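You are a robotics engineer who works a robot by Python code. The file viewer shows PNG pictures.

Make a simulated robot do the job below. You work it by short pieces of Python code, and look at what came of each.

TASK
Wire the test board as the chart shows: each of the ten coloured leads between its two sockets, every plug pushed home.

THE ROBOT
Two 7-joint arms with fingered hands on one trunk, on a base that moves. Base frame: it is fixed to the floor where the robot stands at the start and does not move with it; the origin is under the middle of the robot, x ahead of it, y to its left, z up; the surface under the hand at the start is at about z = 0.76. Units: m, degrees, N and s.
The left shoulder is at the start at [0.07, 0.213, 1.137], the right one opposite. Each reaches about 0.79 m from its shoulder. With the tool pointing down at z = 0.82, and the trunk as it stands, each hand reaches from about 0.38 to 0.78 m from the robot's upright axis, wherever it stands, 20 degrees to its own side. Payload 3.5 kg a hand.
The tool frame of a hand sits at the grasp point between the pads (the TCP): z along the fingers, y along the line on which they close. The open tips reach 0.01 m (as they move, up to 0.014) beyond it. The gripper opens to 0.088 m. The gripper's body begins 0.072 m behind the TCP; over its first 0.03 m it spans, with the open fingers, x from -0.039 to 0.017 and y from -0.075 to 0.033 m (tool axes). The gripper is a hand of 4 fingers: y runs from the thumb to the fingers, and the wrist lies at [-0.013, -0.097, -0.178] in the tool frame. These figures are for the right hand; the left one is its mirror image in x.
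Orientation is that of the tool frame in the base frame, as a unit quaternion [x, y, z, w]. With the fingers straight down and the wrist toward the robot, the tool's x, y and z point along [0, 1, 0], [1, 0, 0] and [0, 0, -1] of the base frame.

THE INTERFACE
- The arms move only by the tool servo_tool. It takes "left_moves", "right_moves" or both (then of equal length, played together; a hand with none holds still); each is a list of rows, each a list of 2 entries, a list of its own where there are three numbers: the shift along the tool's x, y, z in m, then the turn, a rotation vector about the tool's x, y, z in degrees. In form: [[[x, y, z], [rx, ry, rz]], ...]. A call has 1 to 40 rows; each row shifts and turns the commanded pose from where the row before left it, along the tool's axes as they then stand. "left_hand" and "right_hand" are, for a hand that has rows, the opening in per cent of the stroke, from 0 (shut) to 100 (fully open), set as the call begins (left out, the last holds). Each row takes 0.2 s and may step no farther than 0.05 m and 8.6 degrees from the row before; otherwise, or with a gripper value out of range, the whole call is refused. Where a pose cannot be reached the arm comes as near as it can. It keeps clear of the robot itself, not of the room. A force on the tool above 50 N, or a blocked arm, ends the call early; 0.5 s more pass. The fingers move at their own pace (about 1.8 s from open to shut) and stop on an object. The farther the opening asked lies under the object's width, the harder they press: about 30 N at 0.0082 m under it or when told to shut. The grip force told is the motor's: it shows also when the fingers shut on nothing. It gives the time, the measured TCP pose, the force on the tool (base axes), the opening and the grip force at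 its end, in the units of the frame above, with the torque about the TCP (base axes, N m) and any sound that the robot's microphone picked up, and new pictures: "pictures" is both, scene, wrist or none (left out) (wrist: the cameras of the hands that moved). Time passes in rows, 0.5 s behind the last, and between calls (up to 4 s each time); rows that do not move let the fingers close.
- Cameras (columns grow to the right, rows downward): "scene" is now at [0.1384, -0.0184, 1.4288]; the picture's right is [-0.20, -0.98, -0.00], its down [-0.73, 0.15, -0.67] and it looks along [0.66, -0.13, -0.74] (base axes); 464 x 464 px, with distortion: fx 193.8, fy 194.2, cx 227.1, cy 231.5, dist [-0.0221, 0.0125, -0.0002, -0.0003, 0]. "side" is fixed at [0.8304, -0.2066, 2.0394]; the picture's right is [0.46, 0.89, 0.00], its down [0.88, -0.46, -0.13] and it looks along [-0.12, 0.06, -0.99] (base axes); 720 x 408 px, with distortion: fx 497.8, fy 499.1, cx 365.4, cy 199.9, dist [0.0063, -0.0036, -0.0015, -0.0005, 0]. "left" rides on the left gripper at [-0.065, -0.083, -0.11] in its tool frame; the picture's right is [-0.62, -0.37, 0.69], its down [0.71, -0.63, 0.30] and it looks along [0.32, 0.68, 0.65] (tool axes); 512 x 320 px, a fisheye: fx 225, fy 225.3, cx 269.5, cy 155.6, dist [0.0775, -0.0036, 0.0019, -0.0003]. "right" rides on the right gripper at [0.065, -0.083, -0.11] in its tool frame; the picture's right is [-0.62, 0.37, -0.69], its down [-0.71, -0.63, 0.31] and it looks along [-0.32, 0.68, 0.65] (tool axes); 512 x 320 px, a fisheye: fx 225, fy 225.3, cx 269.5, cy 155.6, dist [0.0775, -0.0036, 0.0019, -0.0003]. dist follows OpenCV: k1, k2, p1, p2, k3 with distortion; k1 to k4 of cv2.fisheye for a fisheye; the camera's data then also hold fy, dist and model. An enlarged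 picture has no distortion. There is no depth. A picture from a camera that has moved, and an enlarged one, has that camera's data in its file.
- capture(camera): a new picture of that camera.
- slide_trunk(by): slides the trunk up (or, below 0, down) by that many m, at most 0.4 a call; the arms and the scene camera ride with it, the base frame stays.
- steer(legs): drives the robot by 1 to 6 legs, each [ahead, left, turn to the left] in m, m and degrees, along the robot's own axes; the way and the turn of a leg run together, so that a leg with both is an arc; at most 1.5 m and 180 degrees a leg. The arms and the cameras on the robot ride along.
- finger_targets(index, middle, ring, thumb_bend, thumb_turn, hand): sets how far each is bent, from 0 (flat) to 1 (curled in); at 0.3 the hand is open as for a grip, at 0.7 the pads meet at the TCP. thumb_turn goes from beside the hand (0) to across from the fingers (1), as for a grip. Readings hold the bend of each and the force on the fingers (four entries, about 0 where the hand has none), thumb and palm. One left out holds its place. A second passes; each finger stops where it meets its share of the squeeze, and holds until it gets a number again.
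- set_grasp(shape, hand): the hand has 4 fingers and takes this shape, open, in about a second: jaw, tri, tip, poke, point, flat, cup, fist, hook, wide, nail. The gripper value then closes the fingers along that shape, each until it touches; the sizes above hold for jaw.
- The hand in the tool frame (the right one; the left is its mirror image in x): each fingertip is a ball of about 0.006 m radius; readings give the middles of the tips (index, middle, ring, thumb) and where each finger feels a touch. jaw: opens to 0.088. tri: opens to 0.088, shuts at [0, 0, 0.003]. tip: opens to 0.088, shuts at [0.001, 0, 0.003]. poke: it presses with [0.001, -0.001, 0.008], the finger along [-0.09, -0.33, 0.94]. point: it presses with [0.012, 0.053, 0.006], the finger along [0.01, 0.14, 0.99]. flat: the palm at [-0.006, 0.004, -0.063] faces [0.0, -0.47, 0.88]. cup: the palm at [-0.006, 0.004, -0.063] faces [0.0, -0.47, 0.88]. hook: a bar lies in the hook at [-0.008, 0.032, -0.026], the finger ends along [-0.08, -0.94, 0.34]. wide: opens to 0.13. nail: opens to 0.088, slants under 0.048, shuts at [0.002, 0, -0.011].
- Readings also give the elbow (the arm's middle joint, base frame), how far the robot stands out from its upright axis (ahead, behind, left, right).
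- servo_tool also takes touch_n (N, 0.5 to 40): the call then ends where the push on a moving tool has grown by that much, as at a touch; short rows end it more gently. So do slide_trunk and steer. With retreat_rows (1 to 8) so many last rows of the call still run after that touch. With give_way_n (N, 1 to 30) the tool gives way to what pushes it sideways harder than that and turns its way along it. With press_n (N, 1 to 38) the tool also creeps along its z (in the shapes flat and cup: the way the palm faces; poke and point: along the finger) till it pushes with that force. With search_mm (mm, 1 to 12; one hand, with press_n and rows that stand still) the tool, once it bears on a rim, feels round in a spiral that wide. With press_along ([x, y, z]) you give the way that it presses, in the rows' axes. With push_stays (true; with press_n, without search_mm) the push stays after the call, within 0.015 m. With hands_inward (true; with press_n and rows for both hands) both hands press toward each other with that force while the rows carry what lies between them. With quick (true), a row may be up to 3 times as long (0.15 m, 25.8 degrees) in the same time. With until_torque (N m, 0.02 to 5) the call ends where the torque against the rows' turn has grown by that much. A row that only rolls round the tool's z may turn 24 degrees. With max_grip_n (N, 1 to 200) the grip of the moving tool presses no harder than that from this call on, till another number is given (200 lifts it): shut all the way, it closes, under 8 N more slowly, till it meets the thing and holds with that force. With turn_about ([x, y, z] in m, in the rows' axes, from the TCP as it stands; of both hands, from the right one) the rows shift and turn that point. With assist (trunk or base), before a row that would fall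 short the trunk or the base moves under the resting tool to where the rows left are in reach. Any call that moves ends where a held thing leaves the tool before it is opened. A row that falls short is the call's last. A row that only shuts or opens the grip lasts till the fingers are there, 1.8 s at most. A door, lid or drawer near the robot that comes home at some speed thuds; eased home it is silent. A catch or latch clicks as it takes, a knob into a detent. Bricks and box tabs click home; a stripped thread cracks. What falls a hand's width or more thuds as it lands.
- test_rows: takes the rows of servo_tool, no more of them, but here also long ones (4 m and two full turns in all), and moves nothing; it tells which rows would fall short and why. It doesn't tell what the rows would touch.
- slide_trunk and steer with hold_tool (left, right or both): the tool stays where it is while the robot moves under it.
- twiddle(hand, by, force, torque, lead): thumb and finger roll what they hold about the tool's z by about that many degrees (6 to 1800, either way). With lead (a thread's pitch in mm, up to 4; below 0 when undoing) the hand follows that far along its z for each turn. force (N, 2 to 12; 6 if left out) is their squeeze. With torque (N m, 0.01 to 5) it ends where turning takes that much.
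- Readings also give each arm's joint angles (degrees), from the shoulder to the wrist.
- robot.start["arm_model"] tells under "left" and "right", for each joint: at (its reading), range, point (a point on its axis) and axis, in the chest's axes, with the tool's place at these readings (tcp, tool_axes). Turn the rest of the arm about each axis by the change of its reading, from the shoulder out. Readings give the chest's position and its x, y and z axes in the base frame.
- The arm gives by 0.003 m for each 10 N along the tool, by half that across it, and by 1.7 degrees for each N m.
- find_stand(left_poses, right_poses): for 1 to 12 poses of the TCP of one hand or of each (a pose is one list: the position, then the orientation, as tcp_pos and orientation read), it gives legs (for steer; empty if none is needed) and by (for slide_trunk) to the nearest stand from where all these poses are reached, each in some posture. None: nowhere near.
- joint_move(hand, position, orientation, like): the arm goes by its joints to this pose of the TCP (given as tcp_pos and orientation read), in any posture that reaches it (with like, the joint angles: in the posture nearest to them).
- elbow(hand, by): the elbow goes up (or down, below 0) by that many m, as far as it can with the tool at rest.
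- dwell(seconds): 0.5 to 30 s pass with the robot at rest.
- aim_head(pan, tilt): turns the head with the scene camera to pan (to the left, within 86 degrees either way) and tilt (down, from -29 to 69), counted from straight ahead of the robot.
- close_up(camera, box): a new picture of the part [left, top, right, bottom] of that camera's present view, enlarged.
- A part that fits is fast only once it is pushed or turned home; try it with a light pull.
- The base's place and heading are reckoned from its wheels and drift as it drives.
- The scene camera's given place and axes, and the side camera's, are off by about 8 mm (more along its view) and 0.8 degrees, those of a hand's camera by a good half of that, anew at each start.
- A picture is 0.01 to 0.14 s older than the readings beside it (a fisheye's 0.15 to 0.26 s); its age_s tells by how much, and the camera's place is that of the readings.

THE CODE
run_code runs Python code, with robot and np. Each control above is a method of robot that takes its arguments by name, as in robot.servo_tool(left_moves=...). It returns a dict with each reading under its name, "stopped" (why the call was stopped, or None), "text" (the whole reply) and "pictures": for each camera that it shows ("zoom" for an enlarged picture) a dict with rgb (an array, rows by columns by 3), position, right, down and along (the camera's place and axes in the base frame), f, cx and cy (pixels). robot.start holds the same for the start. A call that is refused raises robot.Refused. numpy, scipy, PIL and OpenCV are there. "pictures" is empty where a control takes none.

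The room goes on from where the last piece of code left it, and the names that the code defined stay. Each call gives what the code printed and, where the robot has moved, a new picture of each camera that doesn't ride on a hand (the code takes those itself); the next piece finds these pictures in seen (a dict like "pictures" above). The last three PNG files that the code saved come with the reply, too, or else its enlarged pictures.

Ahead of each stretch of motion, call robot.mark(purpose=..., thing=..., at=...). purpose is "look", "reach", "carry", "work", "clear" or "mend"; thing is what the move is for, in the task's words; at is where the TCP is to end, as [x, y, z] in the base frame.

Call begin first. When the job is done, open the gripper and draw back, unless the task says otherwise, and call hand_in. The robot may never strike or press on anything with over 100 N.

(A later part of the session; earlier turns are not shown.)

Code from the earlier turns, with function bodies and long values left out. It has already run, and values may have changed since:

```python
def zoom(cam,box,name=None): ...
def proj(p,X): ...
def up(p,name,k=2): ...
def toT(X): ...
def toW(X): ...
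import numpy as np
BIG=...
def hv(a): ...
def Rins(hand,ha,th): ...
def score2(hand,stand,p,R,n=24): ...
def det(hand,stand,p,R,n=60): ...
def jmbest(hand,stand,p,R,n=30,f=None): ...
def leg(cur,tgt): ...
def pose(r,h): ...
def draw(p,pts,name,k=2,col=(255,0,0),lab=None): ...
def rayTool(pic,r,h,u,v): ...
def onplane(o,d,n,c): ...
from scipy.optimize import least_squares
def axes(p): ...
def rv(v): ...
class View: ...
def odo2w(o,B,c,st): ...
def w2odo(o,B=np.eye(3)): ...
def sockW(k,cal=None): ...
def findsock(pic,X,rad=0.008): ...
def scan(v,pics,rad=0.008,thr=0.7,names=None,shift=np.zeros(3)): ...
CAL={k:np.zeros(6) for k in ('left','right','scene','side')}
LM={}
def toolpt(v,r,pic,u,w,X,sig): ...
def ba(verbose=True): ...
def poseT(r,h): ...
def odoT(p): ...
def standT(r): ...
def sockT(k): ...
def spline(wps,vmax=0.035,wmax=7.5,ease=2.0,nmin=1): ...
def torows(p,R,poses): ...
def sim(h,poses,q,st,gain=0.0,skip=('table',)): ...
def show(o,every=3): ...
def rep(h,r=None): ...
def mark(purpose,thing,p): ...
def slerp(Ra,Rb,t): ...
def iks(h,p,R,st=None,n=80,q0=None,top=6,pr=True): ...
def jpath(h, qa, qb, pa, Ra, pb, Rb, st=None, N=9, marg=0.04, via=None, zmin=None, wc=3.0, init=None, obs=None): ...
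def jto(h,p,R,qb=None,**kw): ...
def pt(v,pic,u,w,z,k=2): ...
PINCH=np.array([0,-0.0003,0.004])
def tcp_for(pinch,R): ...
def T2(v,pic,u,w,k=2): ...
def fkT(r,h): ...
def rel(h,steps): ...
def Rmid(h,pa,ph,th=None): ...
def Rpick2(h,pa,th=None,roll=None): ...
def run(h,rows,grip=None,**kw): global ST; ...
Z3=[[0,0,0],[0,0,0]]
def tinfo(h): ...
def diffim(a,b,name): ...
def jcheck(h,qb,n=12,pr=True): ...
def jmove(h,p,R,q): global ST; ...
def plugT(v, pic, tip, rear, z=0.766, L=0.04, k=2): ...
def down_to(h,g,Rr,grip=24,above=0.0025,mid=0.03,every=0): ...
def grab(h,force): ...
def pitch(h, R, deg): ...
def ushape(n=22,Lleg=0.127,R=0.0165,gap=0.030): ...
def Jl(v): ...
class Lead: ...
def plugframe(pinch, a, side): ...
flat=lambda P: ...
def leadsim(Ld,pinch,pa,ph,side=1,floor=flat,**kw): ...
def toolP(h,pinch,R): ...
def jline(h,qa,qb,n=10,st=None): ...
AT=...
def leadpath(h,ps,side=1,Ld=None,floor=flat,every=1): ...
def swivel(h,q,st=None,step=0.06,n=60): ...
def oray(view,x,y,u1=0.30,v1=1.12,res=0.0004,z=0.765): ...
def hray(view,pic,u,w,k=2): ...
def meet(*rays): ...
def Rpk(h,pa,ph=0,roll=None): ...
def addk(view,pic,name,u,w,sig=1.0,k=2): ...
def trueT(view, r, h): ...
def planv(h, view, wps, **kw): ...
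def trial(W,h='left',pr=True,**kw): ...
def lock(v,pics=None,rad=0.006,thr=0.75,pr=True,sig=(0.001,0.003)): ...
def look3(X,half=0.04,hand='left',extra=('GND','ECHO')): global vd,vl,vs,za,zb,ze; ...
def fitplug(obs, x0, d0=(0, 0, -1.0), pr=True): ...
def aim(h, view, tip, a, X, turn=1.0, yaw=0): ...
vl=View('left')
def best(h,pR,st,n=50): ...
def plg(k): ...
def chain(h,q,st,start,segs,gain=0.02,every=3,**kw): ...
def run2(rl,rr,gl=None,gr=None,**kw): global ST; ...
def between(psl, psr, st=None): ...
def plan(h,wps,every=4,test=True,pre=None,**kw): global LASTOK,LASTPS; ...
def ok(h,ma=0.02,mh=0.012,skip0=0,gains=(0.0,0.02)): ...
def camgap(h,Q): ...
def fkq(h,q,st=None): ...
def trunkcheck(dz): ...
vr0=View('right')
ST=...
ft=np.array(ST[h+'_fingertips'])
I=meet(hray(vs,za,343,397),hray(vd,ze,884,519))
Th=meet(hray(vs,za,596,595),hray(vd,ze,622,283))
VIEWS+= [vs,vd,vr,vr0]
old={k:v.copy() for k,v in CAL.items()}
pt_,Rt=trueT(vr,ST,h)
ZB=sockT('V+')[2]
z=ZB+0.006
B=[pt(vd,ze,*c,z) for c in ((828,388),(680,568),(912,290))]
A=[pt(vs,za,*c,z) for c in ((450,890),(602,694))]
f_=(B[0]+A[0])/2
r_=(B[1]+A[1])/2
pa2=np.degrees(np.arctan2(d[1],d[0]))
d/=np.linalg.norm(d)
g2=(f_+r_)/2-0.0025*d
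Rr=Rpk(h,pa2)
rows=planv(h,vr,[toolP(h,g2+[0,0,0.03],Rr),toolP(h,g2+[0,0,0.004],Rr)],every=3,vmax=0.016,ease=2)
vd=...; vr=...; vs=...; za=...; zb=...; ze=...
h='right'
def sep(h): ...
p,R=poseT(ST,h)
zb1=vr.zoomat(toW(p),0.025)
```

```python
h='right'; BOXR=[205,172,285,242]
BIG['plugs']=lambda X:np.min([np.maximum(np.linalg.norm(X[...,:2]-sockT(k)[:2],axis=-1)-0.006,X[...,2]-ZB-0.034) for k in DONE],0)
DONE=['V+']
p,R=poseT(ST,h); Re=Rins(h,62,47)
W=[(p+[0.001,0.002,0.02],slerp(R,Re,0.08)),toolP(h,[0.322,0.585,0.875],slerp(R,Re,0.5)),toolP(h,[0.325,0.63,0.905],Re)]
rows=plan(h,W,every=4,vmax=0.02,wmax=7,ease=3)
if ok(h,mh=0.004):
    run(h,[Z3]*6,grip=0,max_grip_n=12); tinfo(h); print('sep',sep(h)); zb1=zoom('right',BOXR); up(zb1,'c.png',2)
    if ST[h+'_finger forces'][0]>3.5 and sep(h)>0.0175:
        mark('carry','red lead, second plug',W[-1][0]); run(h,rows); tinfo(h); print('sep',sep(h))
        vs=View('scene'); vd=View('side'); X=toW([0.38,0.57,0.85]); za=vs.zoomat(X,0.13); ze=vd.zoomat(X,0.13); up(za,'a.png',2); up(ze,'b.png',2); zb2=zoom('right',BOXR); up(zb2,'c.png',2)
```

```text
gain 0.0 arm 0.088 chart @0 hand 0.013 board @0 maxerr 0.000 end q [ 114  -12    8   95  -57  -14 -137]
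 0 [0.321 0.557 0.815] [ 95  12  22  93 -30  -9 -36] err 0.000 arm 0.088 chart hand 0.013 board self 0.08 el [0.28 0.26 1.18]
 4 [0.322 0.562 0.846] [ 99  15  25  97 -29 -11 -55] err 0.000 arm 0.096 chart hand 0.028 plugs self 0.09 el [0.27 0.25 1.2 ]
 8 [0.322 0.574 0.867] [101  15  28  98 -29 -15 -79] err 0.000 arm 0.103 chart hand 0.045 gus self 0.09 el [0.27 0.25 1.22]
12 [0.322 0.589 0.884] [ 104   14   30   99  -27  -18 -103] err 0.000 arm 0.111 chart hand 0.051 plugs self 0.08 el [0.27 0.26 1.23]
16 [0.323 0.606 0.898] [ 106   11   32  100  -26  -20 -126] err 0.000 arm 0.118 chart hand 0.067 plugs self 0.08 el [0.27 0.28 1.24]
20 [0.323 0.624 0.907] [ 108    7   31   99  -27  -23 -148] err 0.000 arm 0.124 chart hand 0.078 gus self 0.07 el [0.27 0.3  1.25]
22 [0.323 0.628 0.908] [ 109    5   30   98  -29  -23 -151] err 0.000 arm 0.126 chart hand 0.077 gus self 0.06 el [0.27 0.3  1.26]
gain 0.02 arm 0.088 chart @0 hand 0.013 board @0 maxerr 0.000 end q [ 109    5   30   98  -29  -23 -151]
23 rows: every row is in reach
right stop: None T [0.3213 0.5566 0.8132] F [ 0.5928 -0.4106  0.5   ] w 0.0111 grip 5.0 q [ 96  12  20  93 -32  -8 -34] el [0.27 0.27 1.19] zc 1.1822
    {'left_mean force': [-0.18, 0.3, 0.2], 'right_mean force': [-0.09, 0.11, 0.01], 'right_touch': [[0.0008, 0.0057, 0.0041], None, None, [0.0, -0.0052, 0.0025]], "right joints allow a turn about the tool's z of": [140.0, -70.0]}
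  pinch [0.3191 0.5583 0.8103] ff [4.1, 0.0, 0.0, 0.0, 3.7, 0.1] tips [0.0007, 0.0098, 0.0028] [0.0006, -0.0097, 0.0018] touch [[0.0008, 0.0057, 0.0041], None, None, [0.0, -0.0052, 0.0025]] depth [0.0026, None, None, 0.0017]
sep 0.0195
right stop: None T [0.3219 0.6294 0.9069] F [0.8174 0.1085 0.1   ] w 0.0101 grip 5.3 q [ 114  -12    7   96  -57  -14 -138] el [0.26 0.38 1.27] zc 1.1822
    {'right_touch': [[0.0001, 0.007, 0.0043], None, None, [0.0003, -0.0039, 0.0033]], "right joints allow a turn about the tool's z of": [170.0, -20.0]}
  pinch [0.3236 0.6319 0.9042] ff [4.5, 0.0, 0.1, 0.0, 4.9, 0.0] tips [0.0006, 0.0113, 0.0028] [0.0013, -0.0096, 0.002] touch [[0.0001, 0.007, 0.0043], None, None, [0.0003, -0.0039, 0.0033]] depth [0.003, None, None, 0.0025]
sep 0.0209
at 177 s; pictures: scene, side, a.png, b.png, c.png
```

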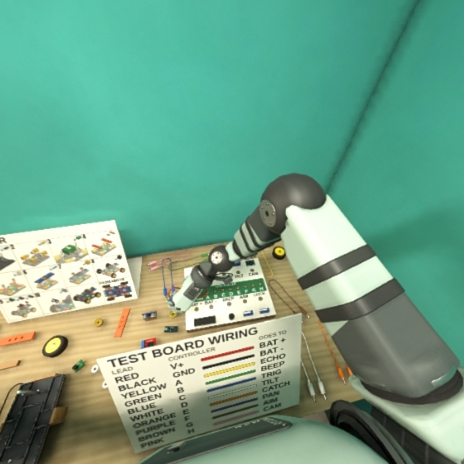

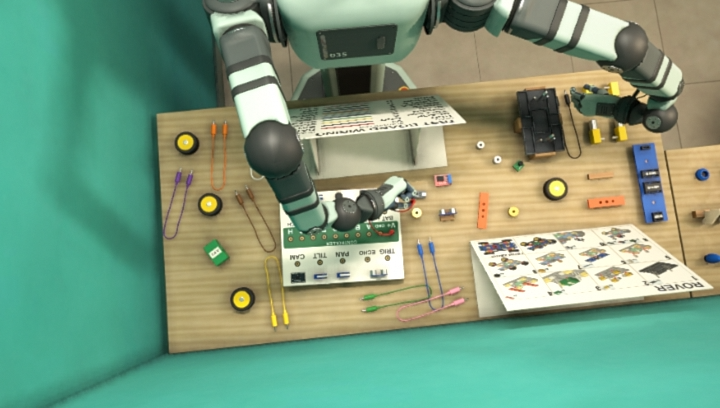

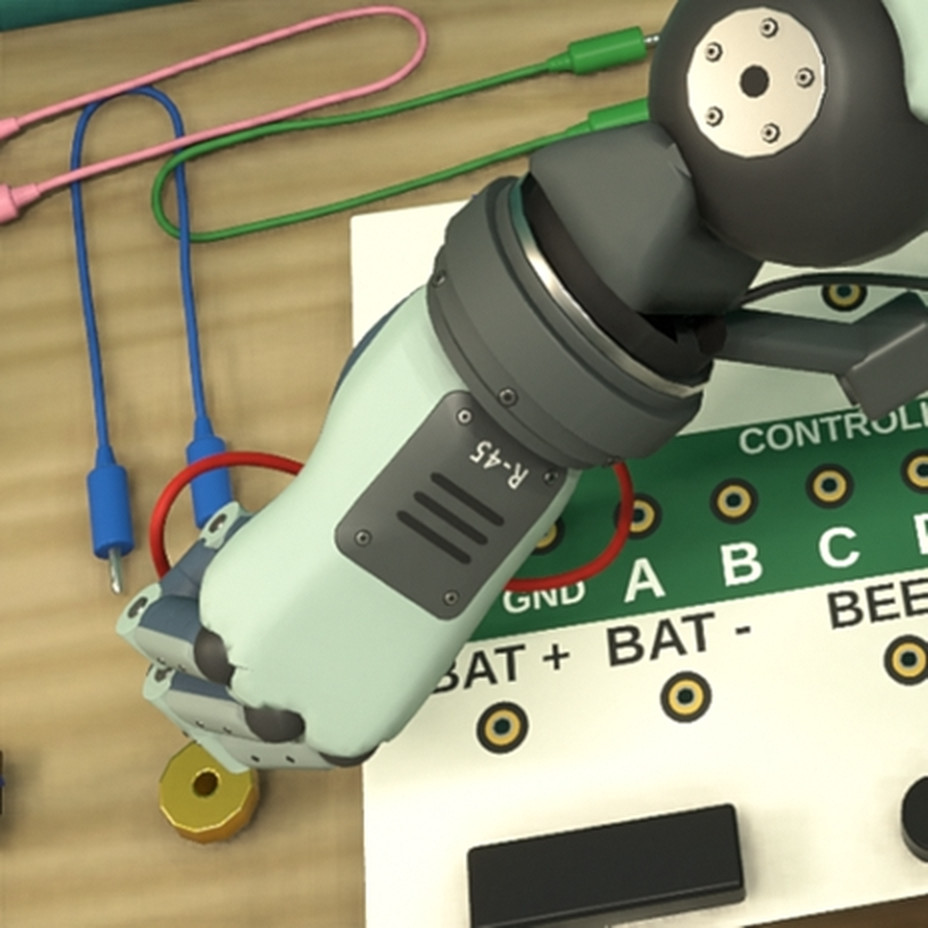

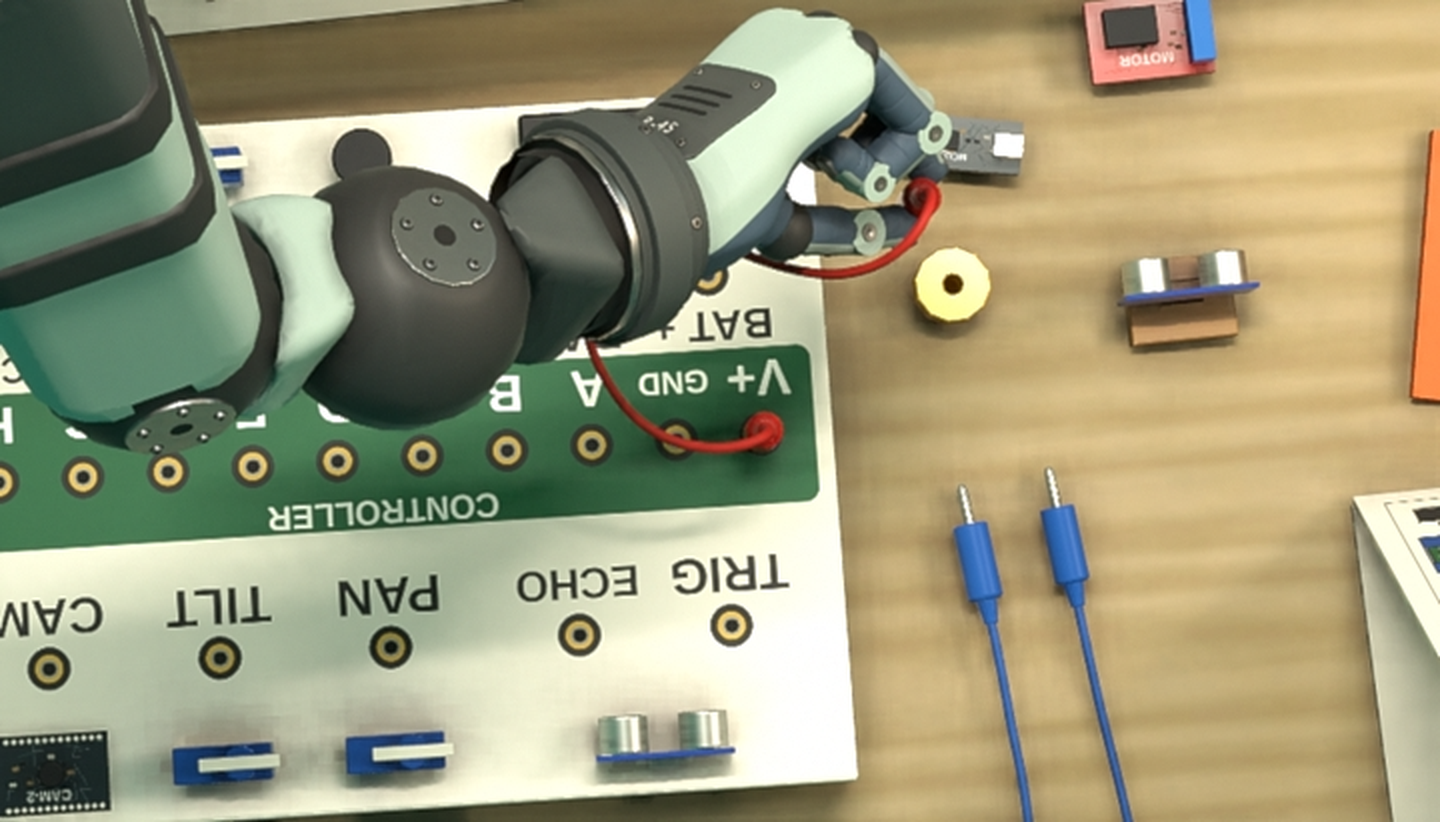

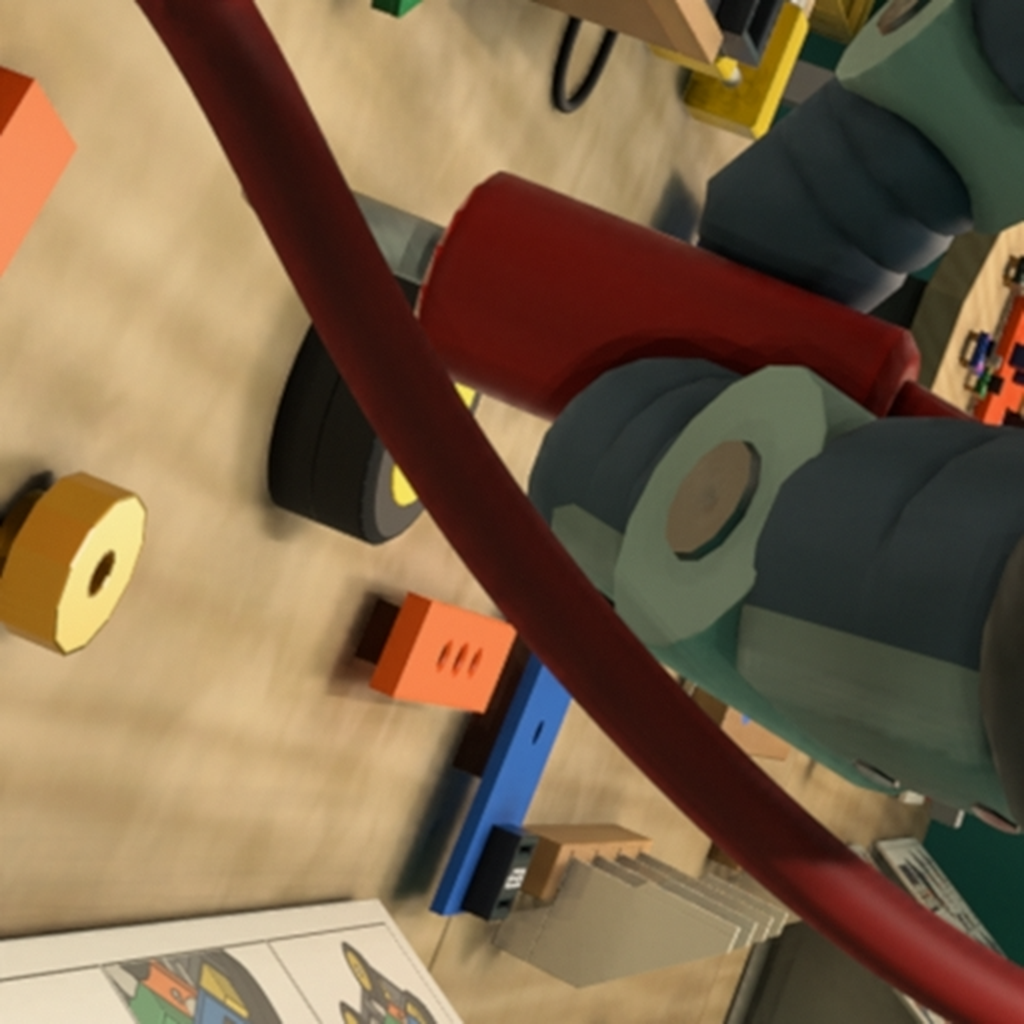

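```python
h='right'
Re2=Rins(h,68,47)
W=[toolP(h,[0.31,0.72,0.90],Re2),toolP(h,[0.31,0.775,0.885],Re2)]
rows=plan(h,W,every=4,vmax=0.025,wmax=7,ease=2)
if ok(h):
    mark('carry','red lead, second plug',W[-1][0]); run(h,rows); tinfo(h); print('sep',sep(h))
    vs=View('scene'); vd=View('side'); X=toW([0.36,0.66,0.85]); za=vs.zoomat(X,0.15); ze=vd.zoomat(X,0.15); up(za,'a.png',2); up(ze,'b.png',2); zb2=zoom('right',BOXR); up(zb2,'c.png',2)
```

```text
gain 0.0 arm 0.106 chart @7 hand 0.046 gus @3 maxerr 0.000 end q [ 101  -21   27   70  -39  -24 -131]
 0 [0.321 0.635 0.907] [ 113  -11   11   95  -54  -15 -138] err 0.000 arm 0.131 chart hand 0.071 gus self 0.03 el [0.26 0.38 1.27]
 4 [0.309 0.725 0.902] [ 106  -14   27   82  -38  -23 -137] err 0.000 arm 0.122 chart hand 0.047 gus self 0.03 el [0.26 0.4  1.24]
 7 [0.309 0.772 0.888] [  98  -16   37   72  -26  -27 -140] err 0.000 arm 0.100 chart hand 0.067 plugs self 0.02 el [0.26 0.42 1.2 ]
gain 0.02 arm 0.100 chart @7 hand 0.046 gus @3 maxerr 0.000 end q [  98  -16   37   72  -26  -27 -140]
8 rows: every row is in reach
right stop: None T [0.3086 0.7738 0.8879] F [-0.6702 -0.4805  0.    ] w 0.0102 grip 5.4 q [ 100  -18   31   72  -33  -25 -136] el [0.26 0.43 1.21] zc 1.1848
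    {'right_touch': [[0.0, 0.0069, 0.0041], None, None, [0.0002, -0.0054, 0.0029]], "right joints allow a turn about the tool's z of": [180.0, -10.0]}
  pinch [0.31   0.7764 0.8852] ff [4.4, 0.0, 0.1, 0.0, 5.0, 0.0] tips [0.0006, 0.0113, 0.0028] [0.0013, -0.0096, 0.002] touch [[0.0, 0.0069, 0.0041], None, None, [0.0002, -0.0054, 0.0029]] depth [0.0028, None, None, 0.0021]
sep 0.0209
at 179 s; pictures: scene, side, a.png, b.png, c.png
```

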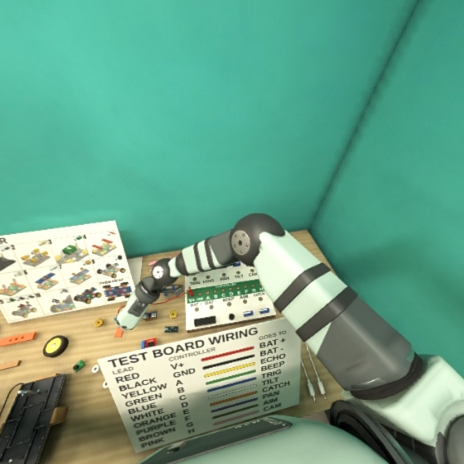

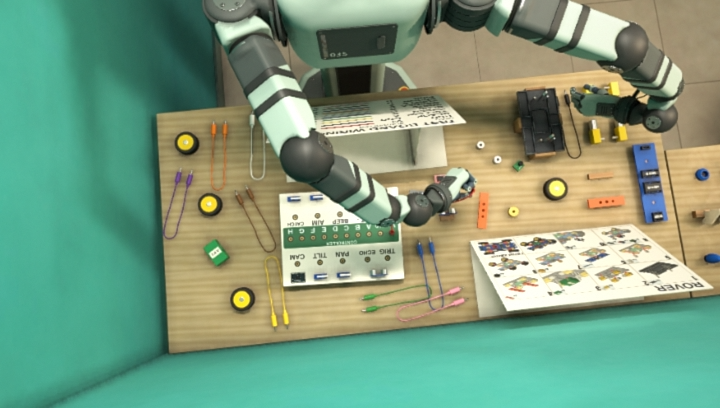

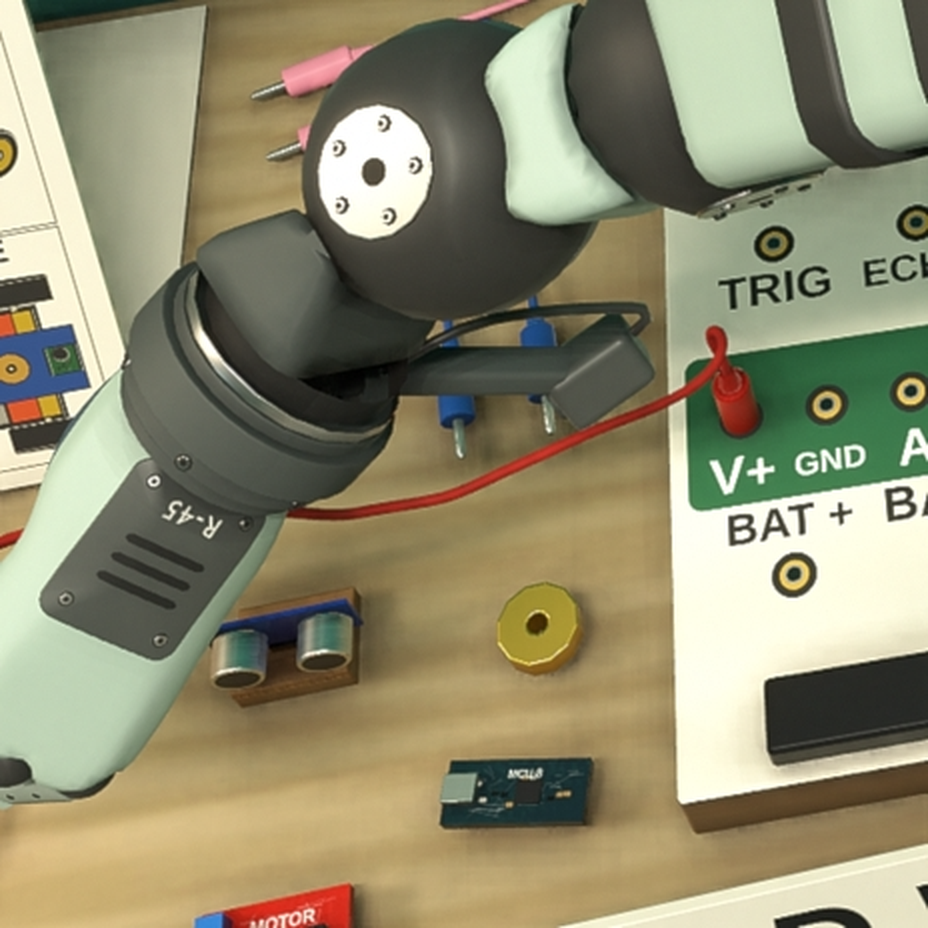

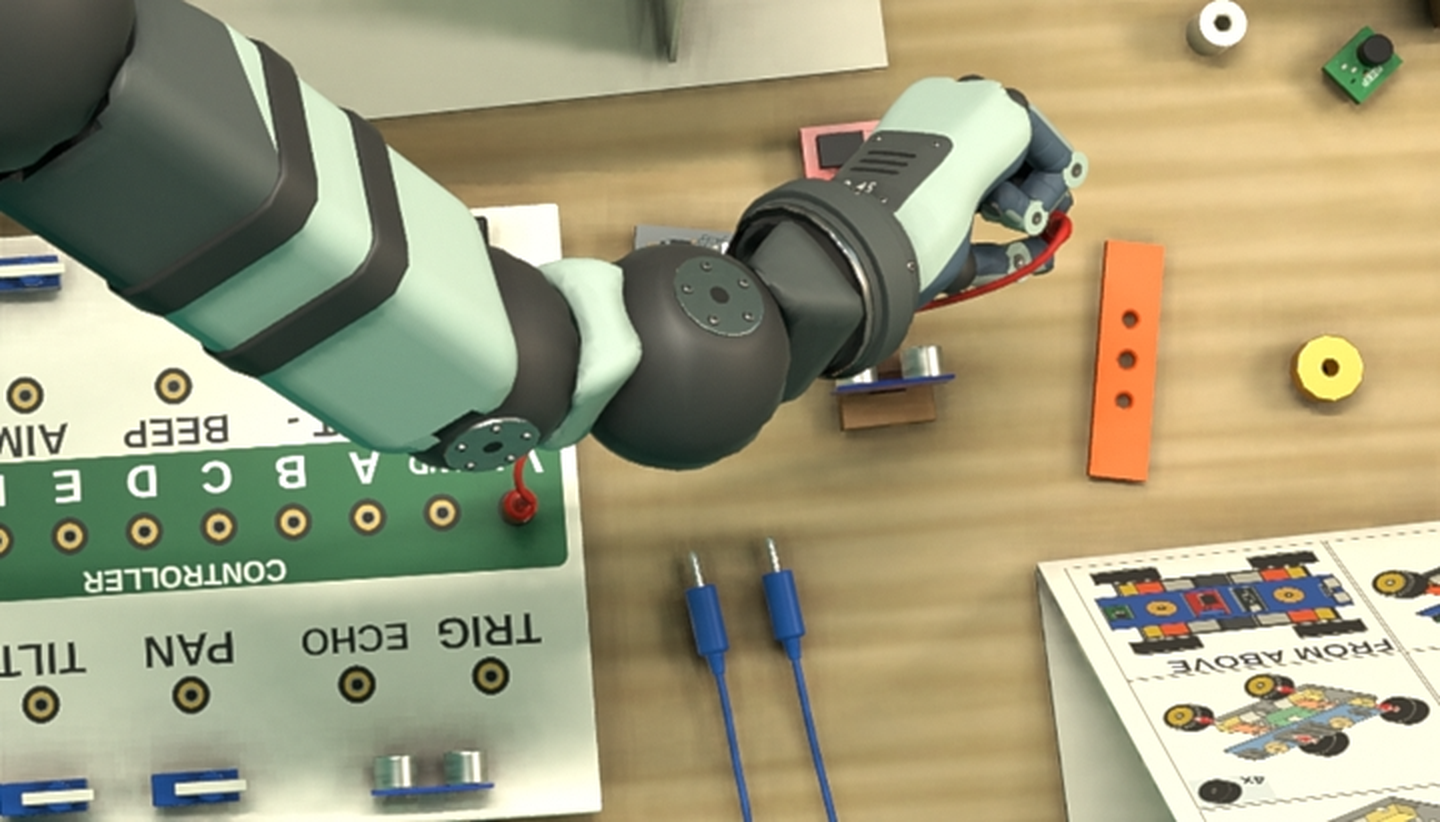

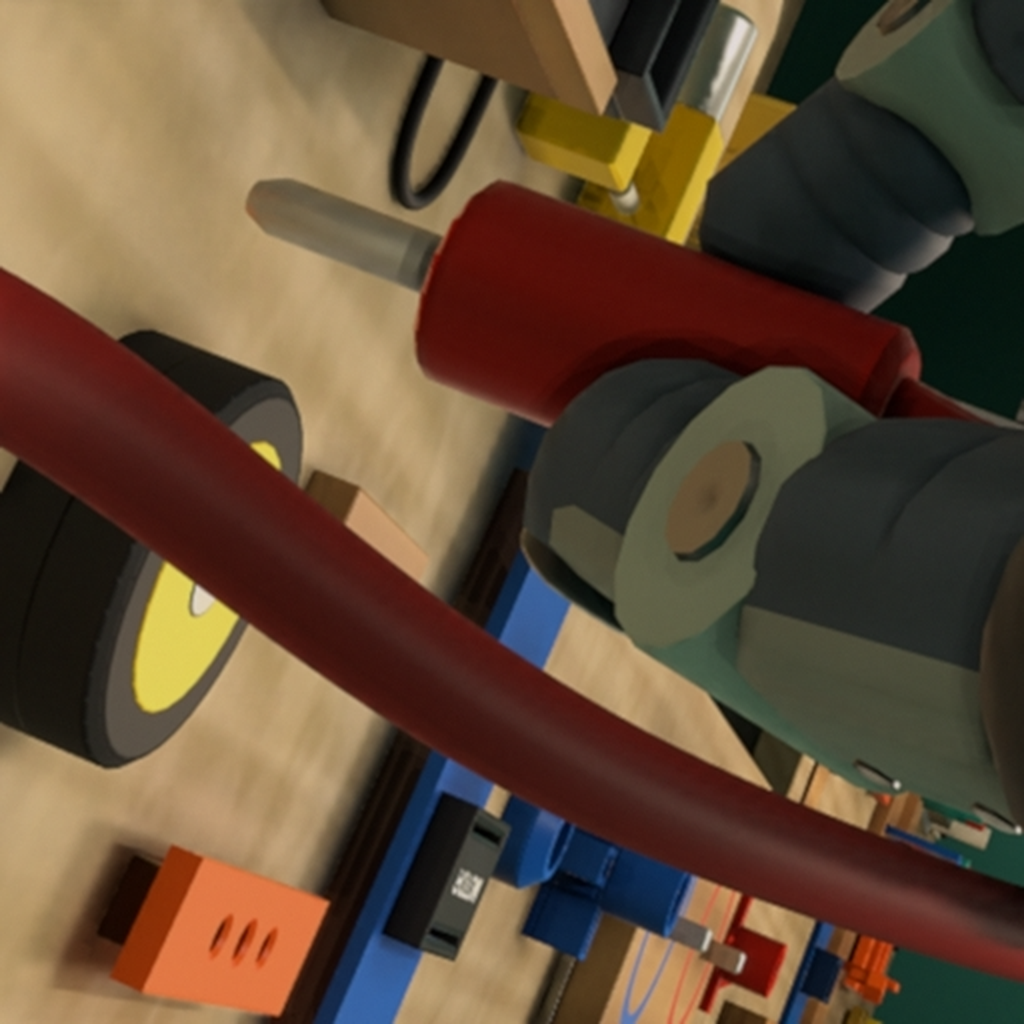

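```python
h='right'
vr=View('right'); p,R=trueT(vr,ST,h)
tip,a=fitplug([(vr,zb2,'tip',249,203),(vr,zb2,'face',452,272),(vr,zb2,'sil',520,186),(vr,zb2,'sil',880,318),(vr,zb2,'sil',450,384),(vr,zb2,'sil',540,418),(vd,ze,'boot',1062,224)],p+[0,0,-0.03])
print('tool',R.T@(tip-p),R.T@a)
tip=p+R@(PINCH+0.028*AT[h]); a=R@AT[h]
W=[toolP(h,[0.305,0.70,0.865],Re2),toolP(h,[0.318,0.61,0.855],Rins(h,64,47)),aim(h,vr,tip,a,sockT('BAT+')+[0,0,0.009],yaw=-6)]
rows=plan(h,W,every=4,vmax=0.022,wmax=7,ease=3)
if ok(h,mh=0.005):
    mark('carry','red plug to BAT+',W[-1][0]); run(h,rows); tinfo(h); print('sep',sep(h))
    look3(sockT('BAT+')+[0,0,0.02],0.03,hand=h,extra=('GND','BAT-','TRIG')); vr=vl; zc2=zoom(h,[185,160,285,245]); up(zc2,'b.png',2)
```

```text
plug tip [0.3096 0.7817 0.8539] dir [-0.009  0.079 -0.997] tilt 4.6 heading 97 max res mm 0.28
tool [0.0196 0.002  0.0289] [0.6797 0.0365 0.7326]
gain 0.0 arm 0.105 chart @0 hand 0.023 partsN @12 maxerr 0.000 end q [ 101    3   14   91  -44  -23 -154]
 0 [0.308 0.77  0.887] [  98  -17   34   71  -30  -27 -138] err 0.000 arm 0.103 chart hand 0.066 plugs self 0.02 el [0.26 0.42 1.2 ]
 4 [0.304 0.701 0.868] [  98   -5   35   85  -25  -25 -151] err 0.000 arm 0.104 chart hand 0.041 gus self 0.04 el [0.28 0.36 1.21]
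 8 [0.315 0.616 0.859] [ 102    3   24   93  -34  -23 -155] err 0.000 arm 0.104 gus hand 0.039 plugs self 0.06 el [0.28 0.32 1.22]
12 [0.328 0.57  0.837] [ 100    4   14   91  -43  -24 -155] err 0.000 arm 0.105 chart hand 0.023 partsN self 0.07 el [0.28 0.3  1.21]
gain 0.02 arm 0.103 chart @3 hand 0.023 partsN @12 maxerr 0.000 end q [ 100    4   14   91  -43  -24 -155]
13 rows: every row is in reach
right stop: None T [0.3289 0.5691 0.8377] F [-0.3526  0.0755  0.8   ] w 0.0102 grip 5.6 q [ 101    5   14   92  -43  -24 -156] el [0.28 0.3  1.21] zc 1.1817
    {'right_touch': [[-0.0001, 0.0069, 0.0035], None, None, [-0.0004, -0.0044, 0.0038]], "right joints allow a turn about the tool's z of": [190.0, -40.0]}
  pinch [0.3305 0.5715 0.835 ] ff [4.3, 0.1, 0.0, 0.0, 4.6, 0.1] tips [0.0006, 0.0113, 0.0028] [0.0013, -0.0096, 0.002] touch [[-0.0001, 0.0069, 0.0035], None, None, [-0.0004, -0.0044, 0.0038]] depth [0.0023, None, None, 0.0023]
sep 0.0209
scene locked on ['TRIG'] err mm 0.00 d [-0. -0. -0.] [-0.01  0.01 -0.  ]
right locked on ['TRIG', 'GND', 'A', 'B', 'BAT-', 'BEEP'] err mm 0.11 d [0.6 3.1 1.6] [ 0.1   0.15 -0.11]
side locked on ['A', 'B', 'C', 'TRIG', 'ECHO'] err mm 0.05 d [-0. -0.  0.] [0.   0.   0.06]
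at 182 s; pictures: scene, side, a.png, c.png, b.png
```

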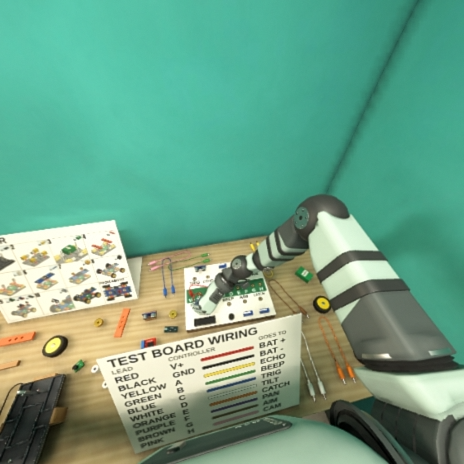

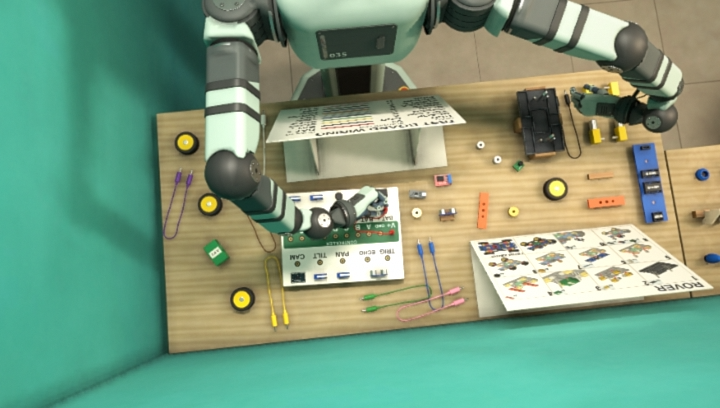

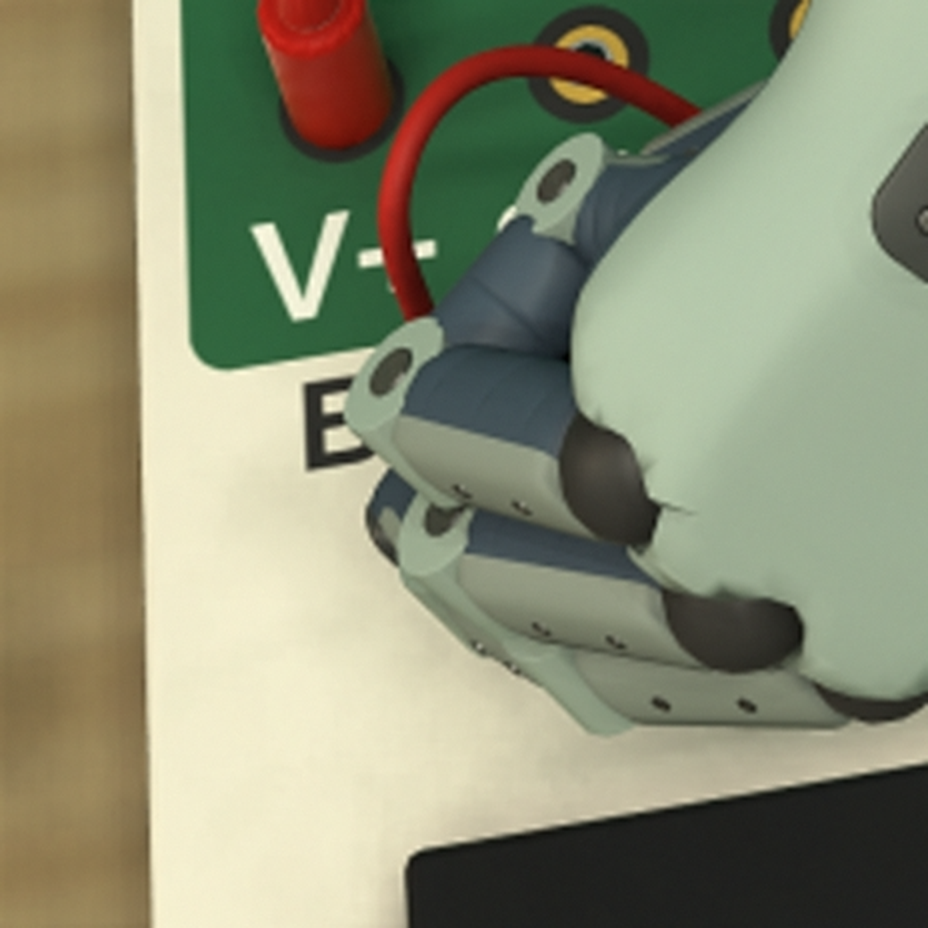

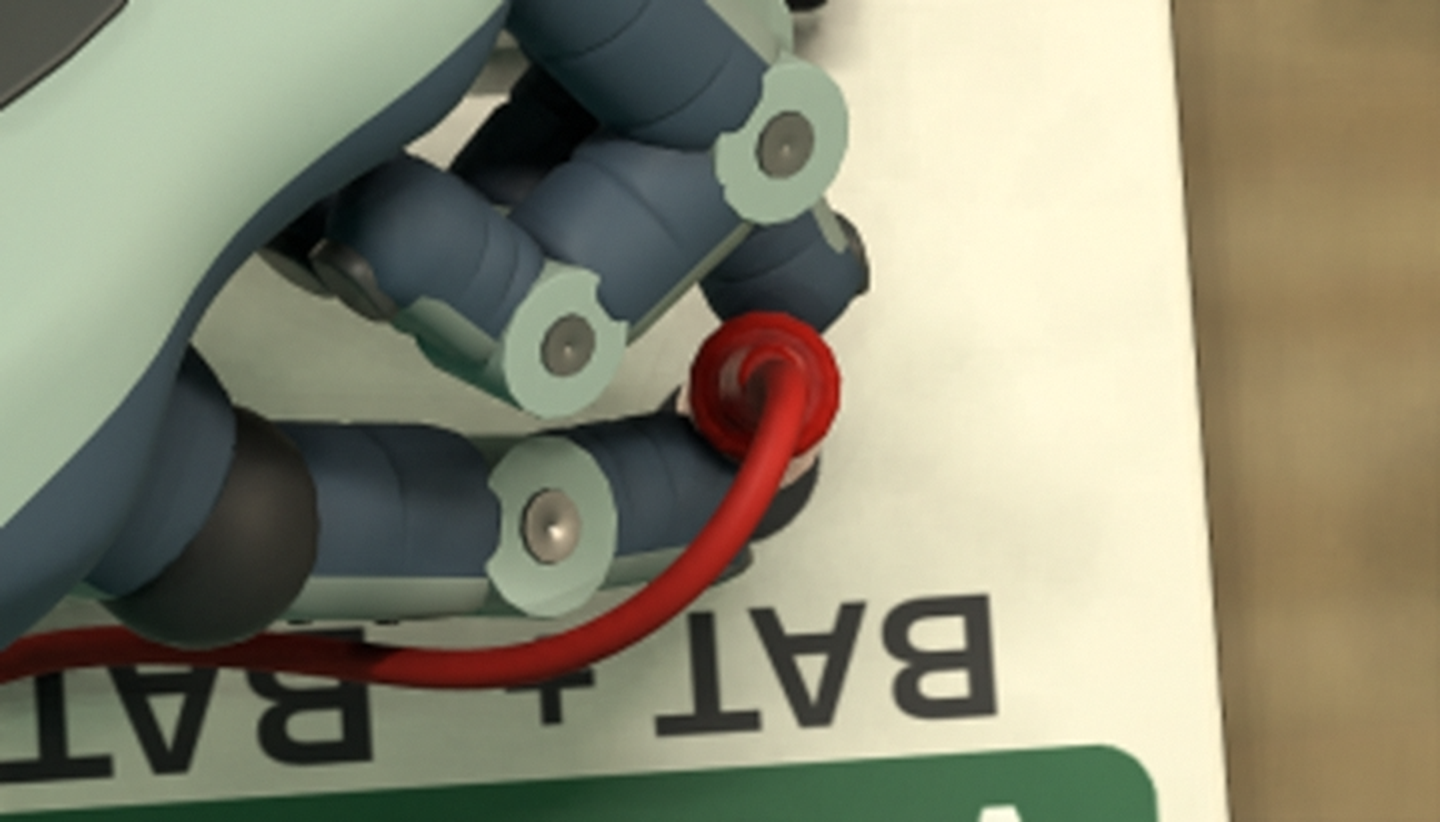

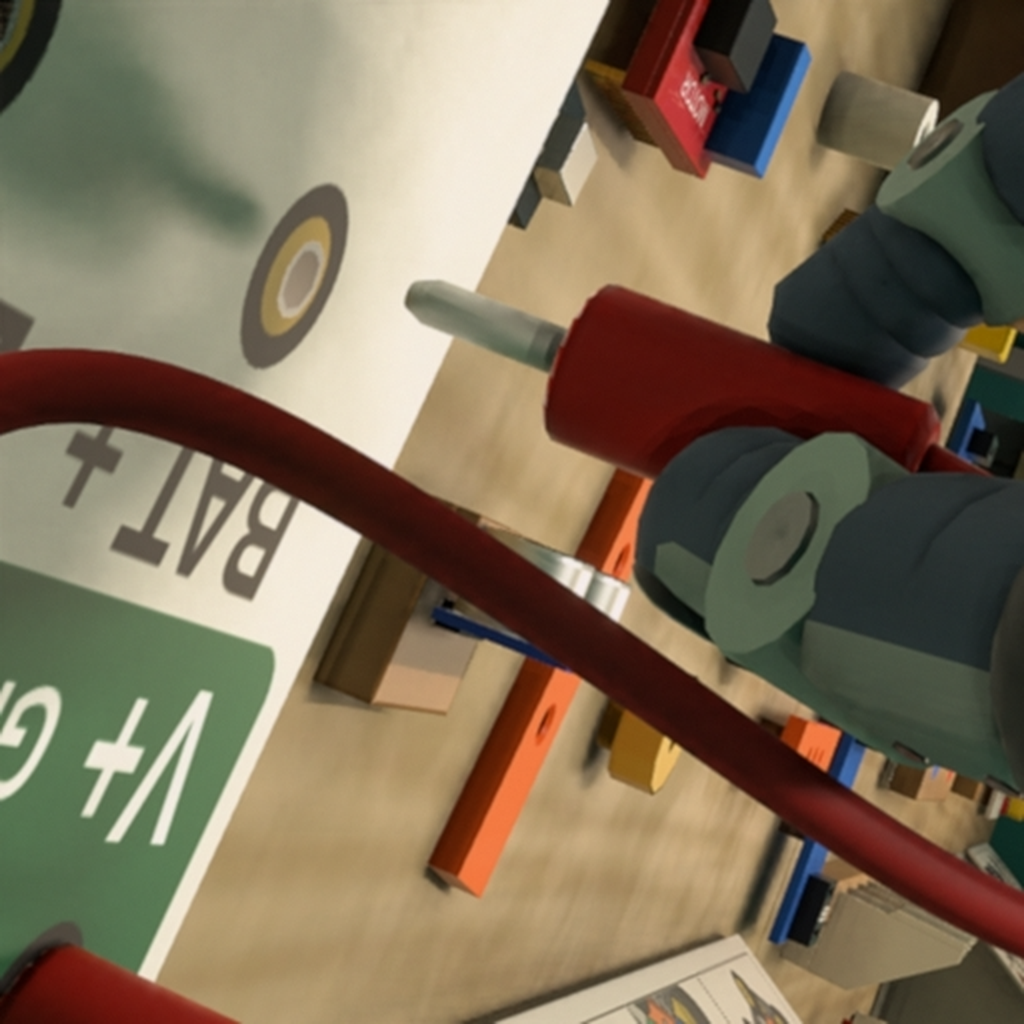

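```python
h='right'
src='''
def relock(v,pic,pts,sig=(0.001,0.003),w=0.5):
    # add hand-picked socket centres and fit the view again
    for k,(u_,w_) in pts.items(): addk(v,pic,k,u_,w_,w)
    P=np.array([sockW(n) for n,_,_ in v.obs]); D=np.array([a for _,a,_ in v.obs]); S=np.array([s for _,_,s in v.obs])
    def res(d):
        o,B=v.pose(CAL,d); X=(P-o)@B; X/=np.linalg.norm(X,axis=1)[:,None]; return np.r_[((X-D)/S[:,None]).ravel(),d/np.repeat(sig,3)]
    v.d=least_squares(res,v.d,x_scale=0.001,loss='soft_l1',f_scale=2).x
    print('relock',v.cam,np.round(v.d[:3]*1000,1),np.round(np.degrees(v.d[3:]),2),{k:np.round(proj(v.fix(pic),sockW(k))[0]*2+0.5-pts[k],1).tolist() for k in pts})
'''
exec(src); open('rl.py','w').write(src)
relock(vr,zc2,{'BAT+':(299,277)})
p,R=trueT(vr,ST,h)
tip,a=fitplug([(vr,zc2,'tip',408,294),(vr,zc2,'face',577,352),(vr,zc2,'sil',625,290),(vr,zc2,'sil',905,395),(vr,zc2,'sil',570,443),(vr,zc2,'sil',640,470),(vd,ze,'rear',765,387)],p+[0,0,-0.03])
print(tip-sockT('BAT+'),'tool',R.T@(tip-p),R.T@a)
```

```text
relock right [0.6 3.1 1.7] [-0.02  0.13 -0.07] {'BAT+': [-0.4, -0.5]}
plug tip [0.3275 0.5749 0.8051] dir [-0.028  0.037 -0.999] tilt 2.7 heading 127 max res mm 0.64
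[-0.0023  0.0021  0.0075] tool [0.0236 0.0019 0.0249] [0.7142 0.0363 0.699 ]
at 182 s; pictures: none, as the robot has not moved
```

```python
h='right'
steps=[[0.0011,-0.0007,-0.002],[0.0011,-0.0006,-0.002],[0,0,-0.002],[0,0,-0.002],[0,0,-0.002],[0,0,-0.0015],[0,0,-0.001]]
p,R=poseT(ST,h); mark('work','red plug into BAT+',p+np.sum(steps,0))
run(h,rel(h,steps),touch_n=3); tinfo(h); print(poseT(ST,h)[0]-p)
zc2=zoom(h,[185,160,285,245]); up(zc2,'b.png',2); vd=View('side'); ze=vd.zoomat(sockW('BAT+')+[0,0,0.02],0.03); up(ze,'c.png',2)
```

```text
right stop: stopped in row 7 (right hand): the force on the tool changed by as much as was asked; the commanded pose now lies on the row's line, as far along as the tool got T [0.3309 0.5675 0.8277] F [-0.8137  0.9685 -0.1   ] w 0.0101 grip 7.4 q [ 100    5   14   90  -43  -25 -156] el [0.27 0.3  1.2 ] zc 1.1817
    {'right_touch': [[-0.0004, 0.0052, 0.004], None, None, [-0.0012, -0.0051, 0.0034]], "right joints allow a turn about the tool's z of": [280.0, -40.0], 'stopped in row 7 (right hand)': "the force on the tool changed by as much as was asked; the commanded pose now lies on the row's line, as far along as the tool got"}
  pinch [0.3325 0.5699 0.825 ] ff [6.1, 0.0, 0.0, 0.0, 6.2, 0.0] tips [0.001, 0.01, 0.0031] [-0.0006, -0.0089, 0.002] touch [[-0.0004, 0.0052, 0.004], None, None, [-0.0012, -0.0051, 0.0034]] depth [0.0024, None, None, 0.0015]
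[ 0.002  -0.0016 -0.01  ]
at 184 s; pictures: scene, side, b.png, c.png
```

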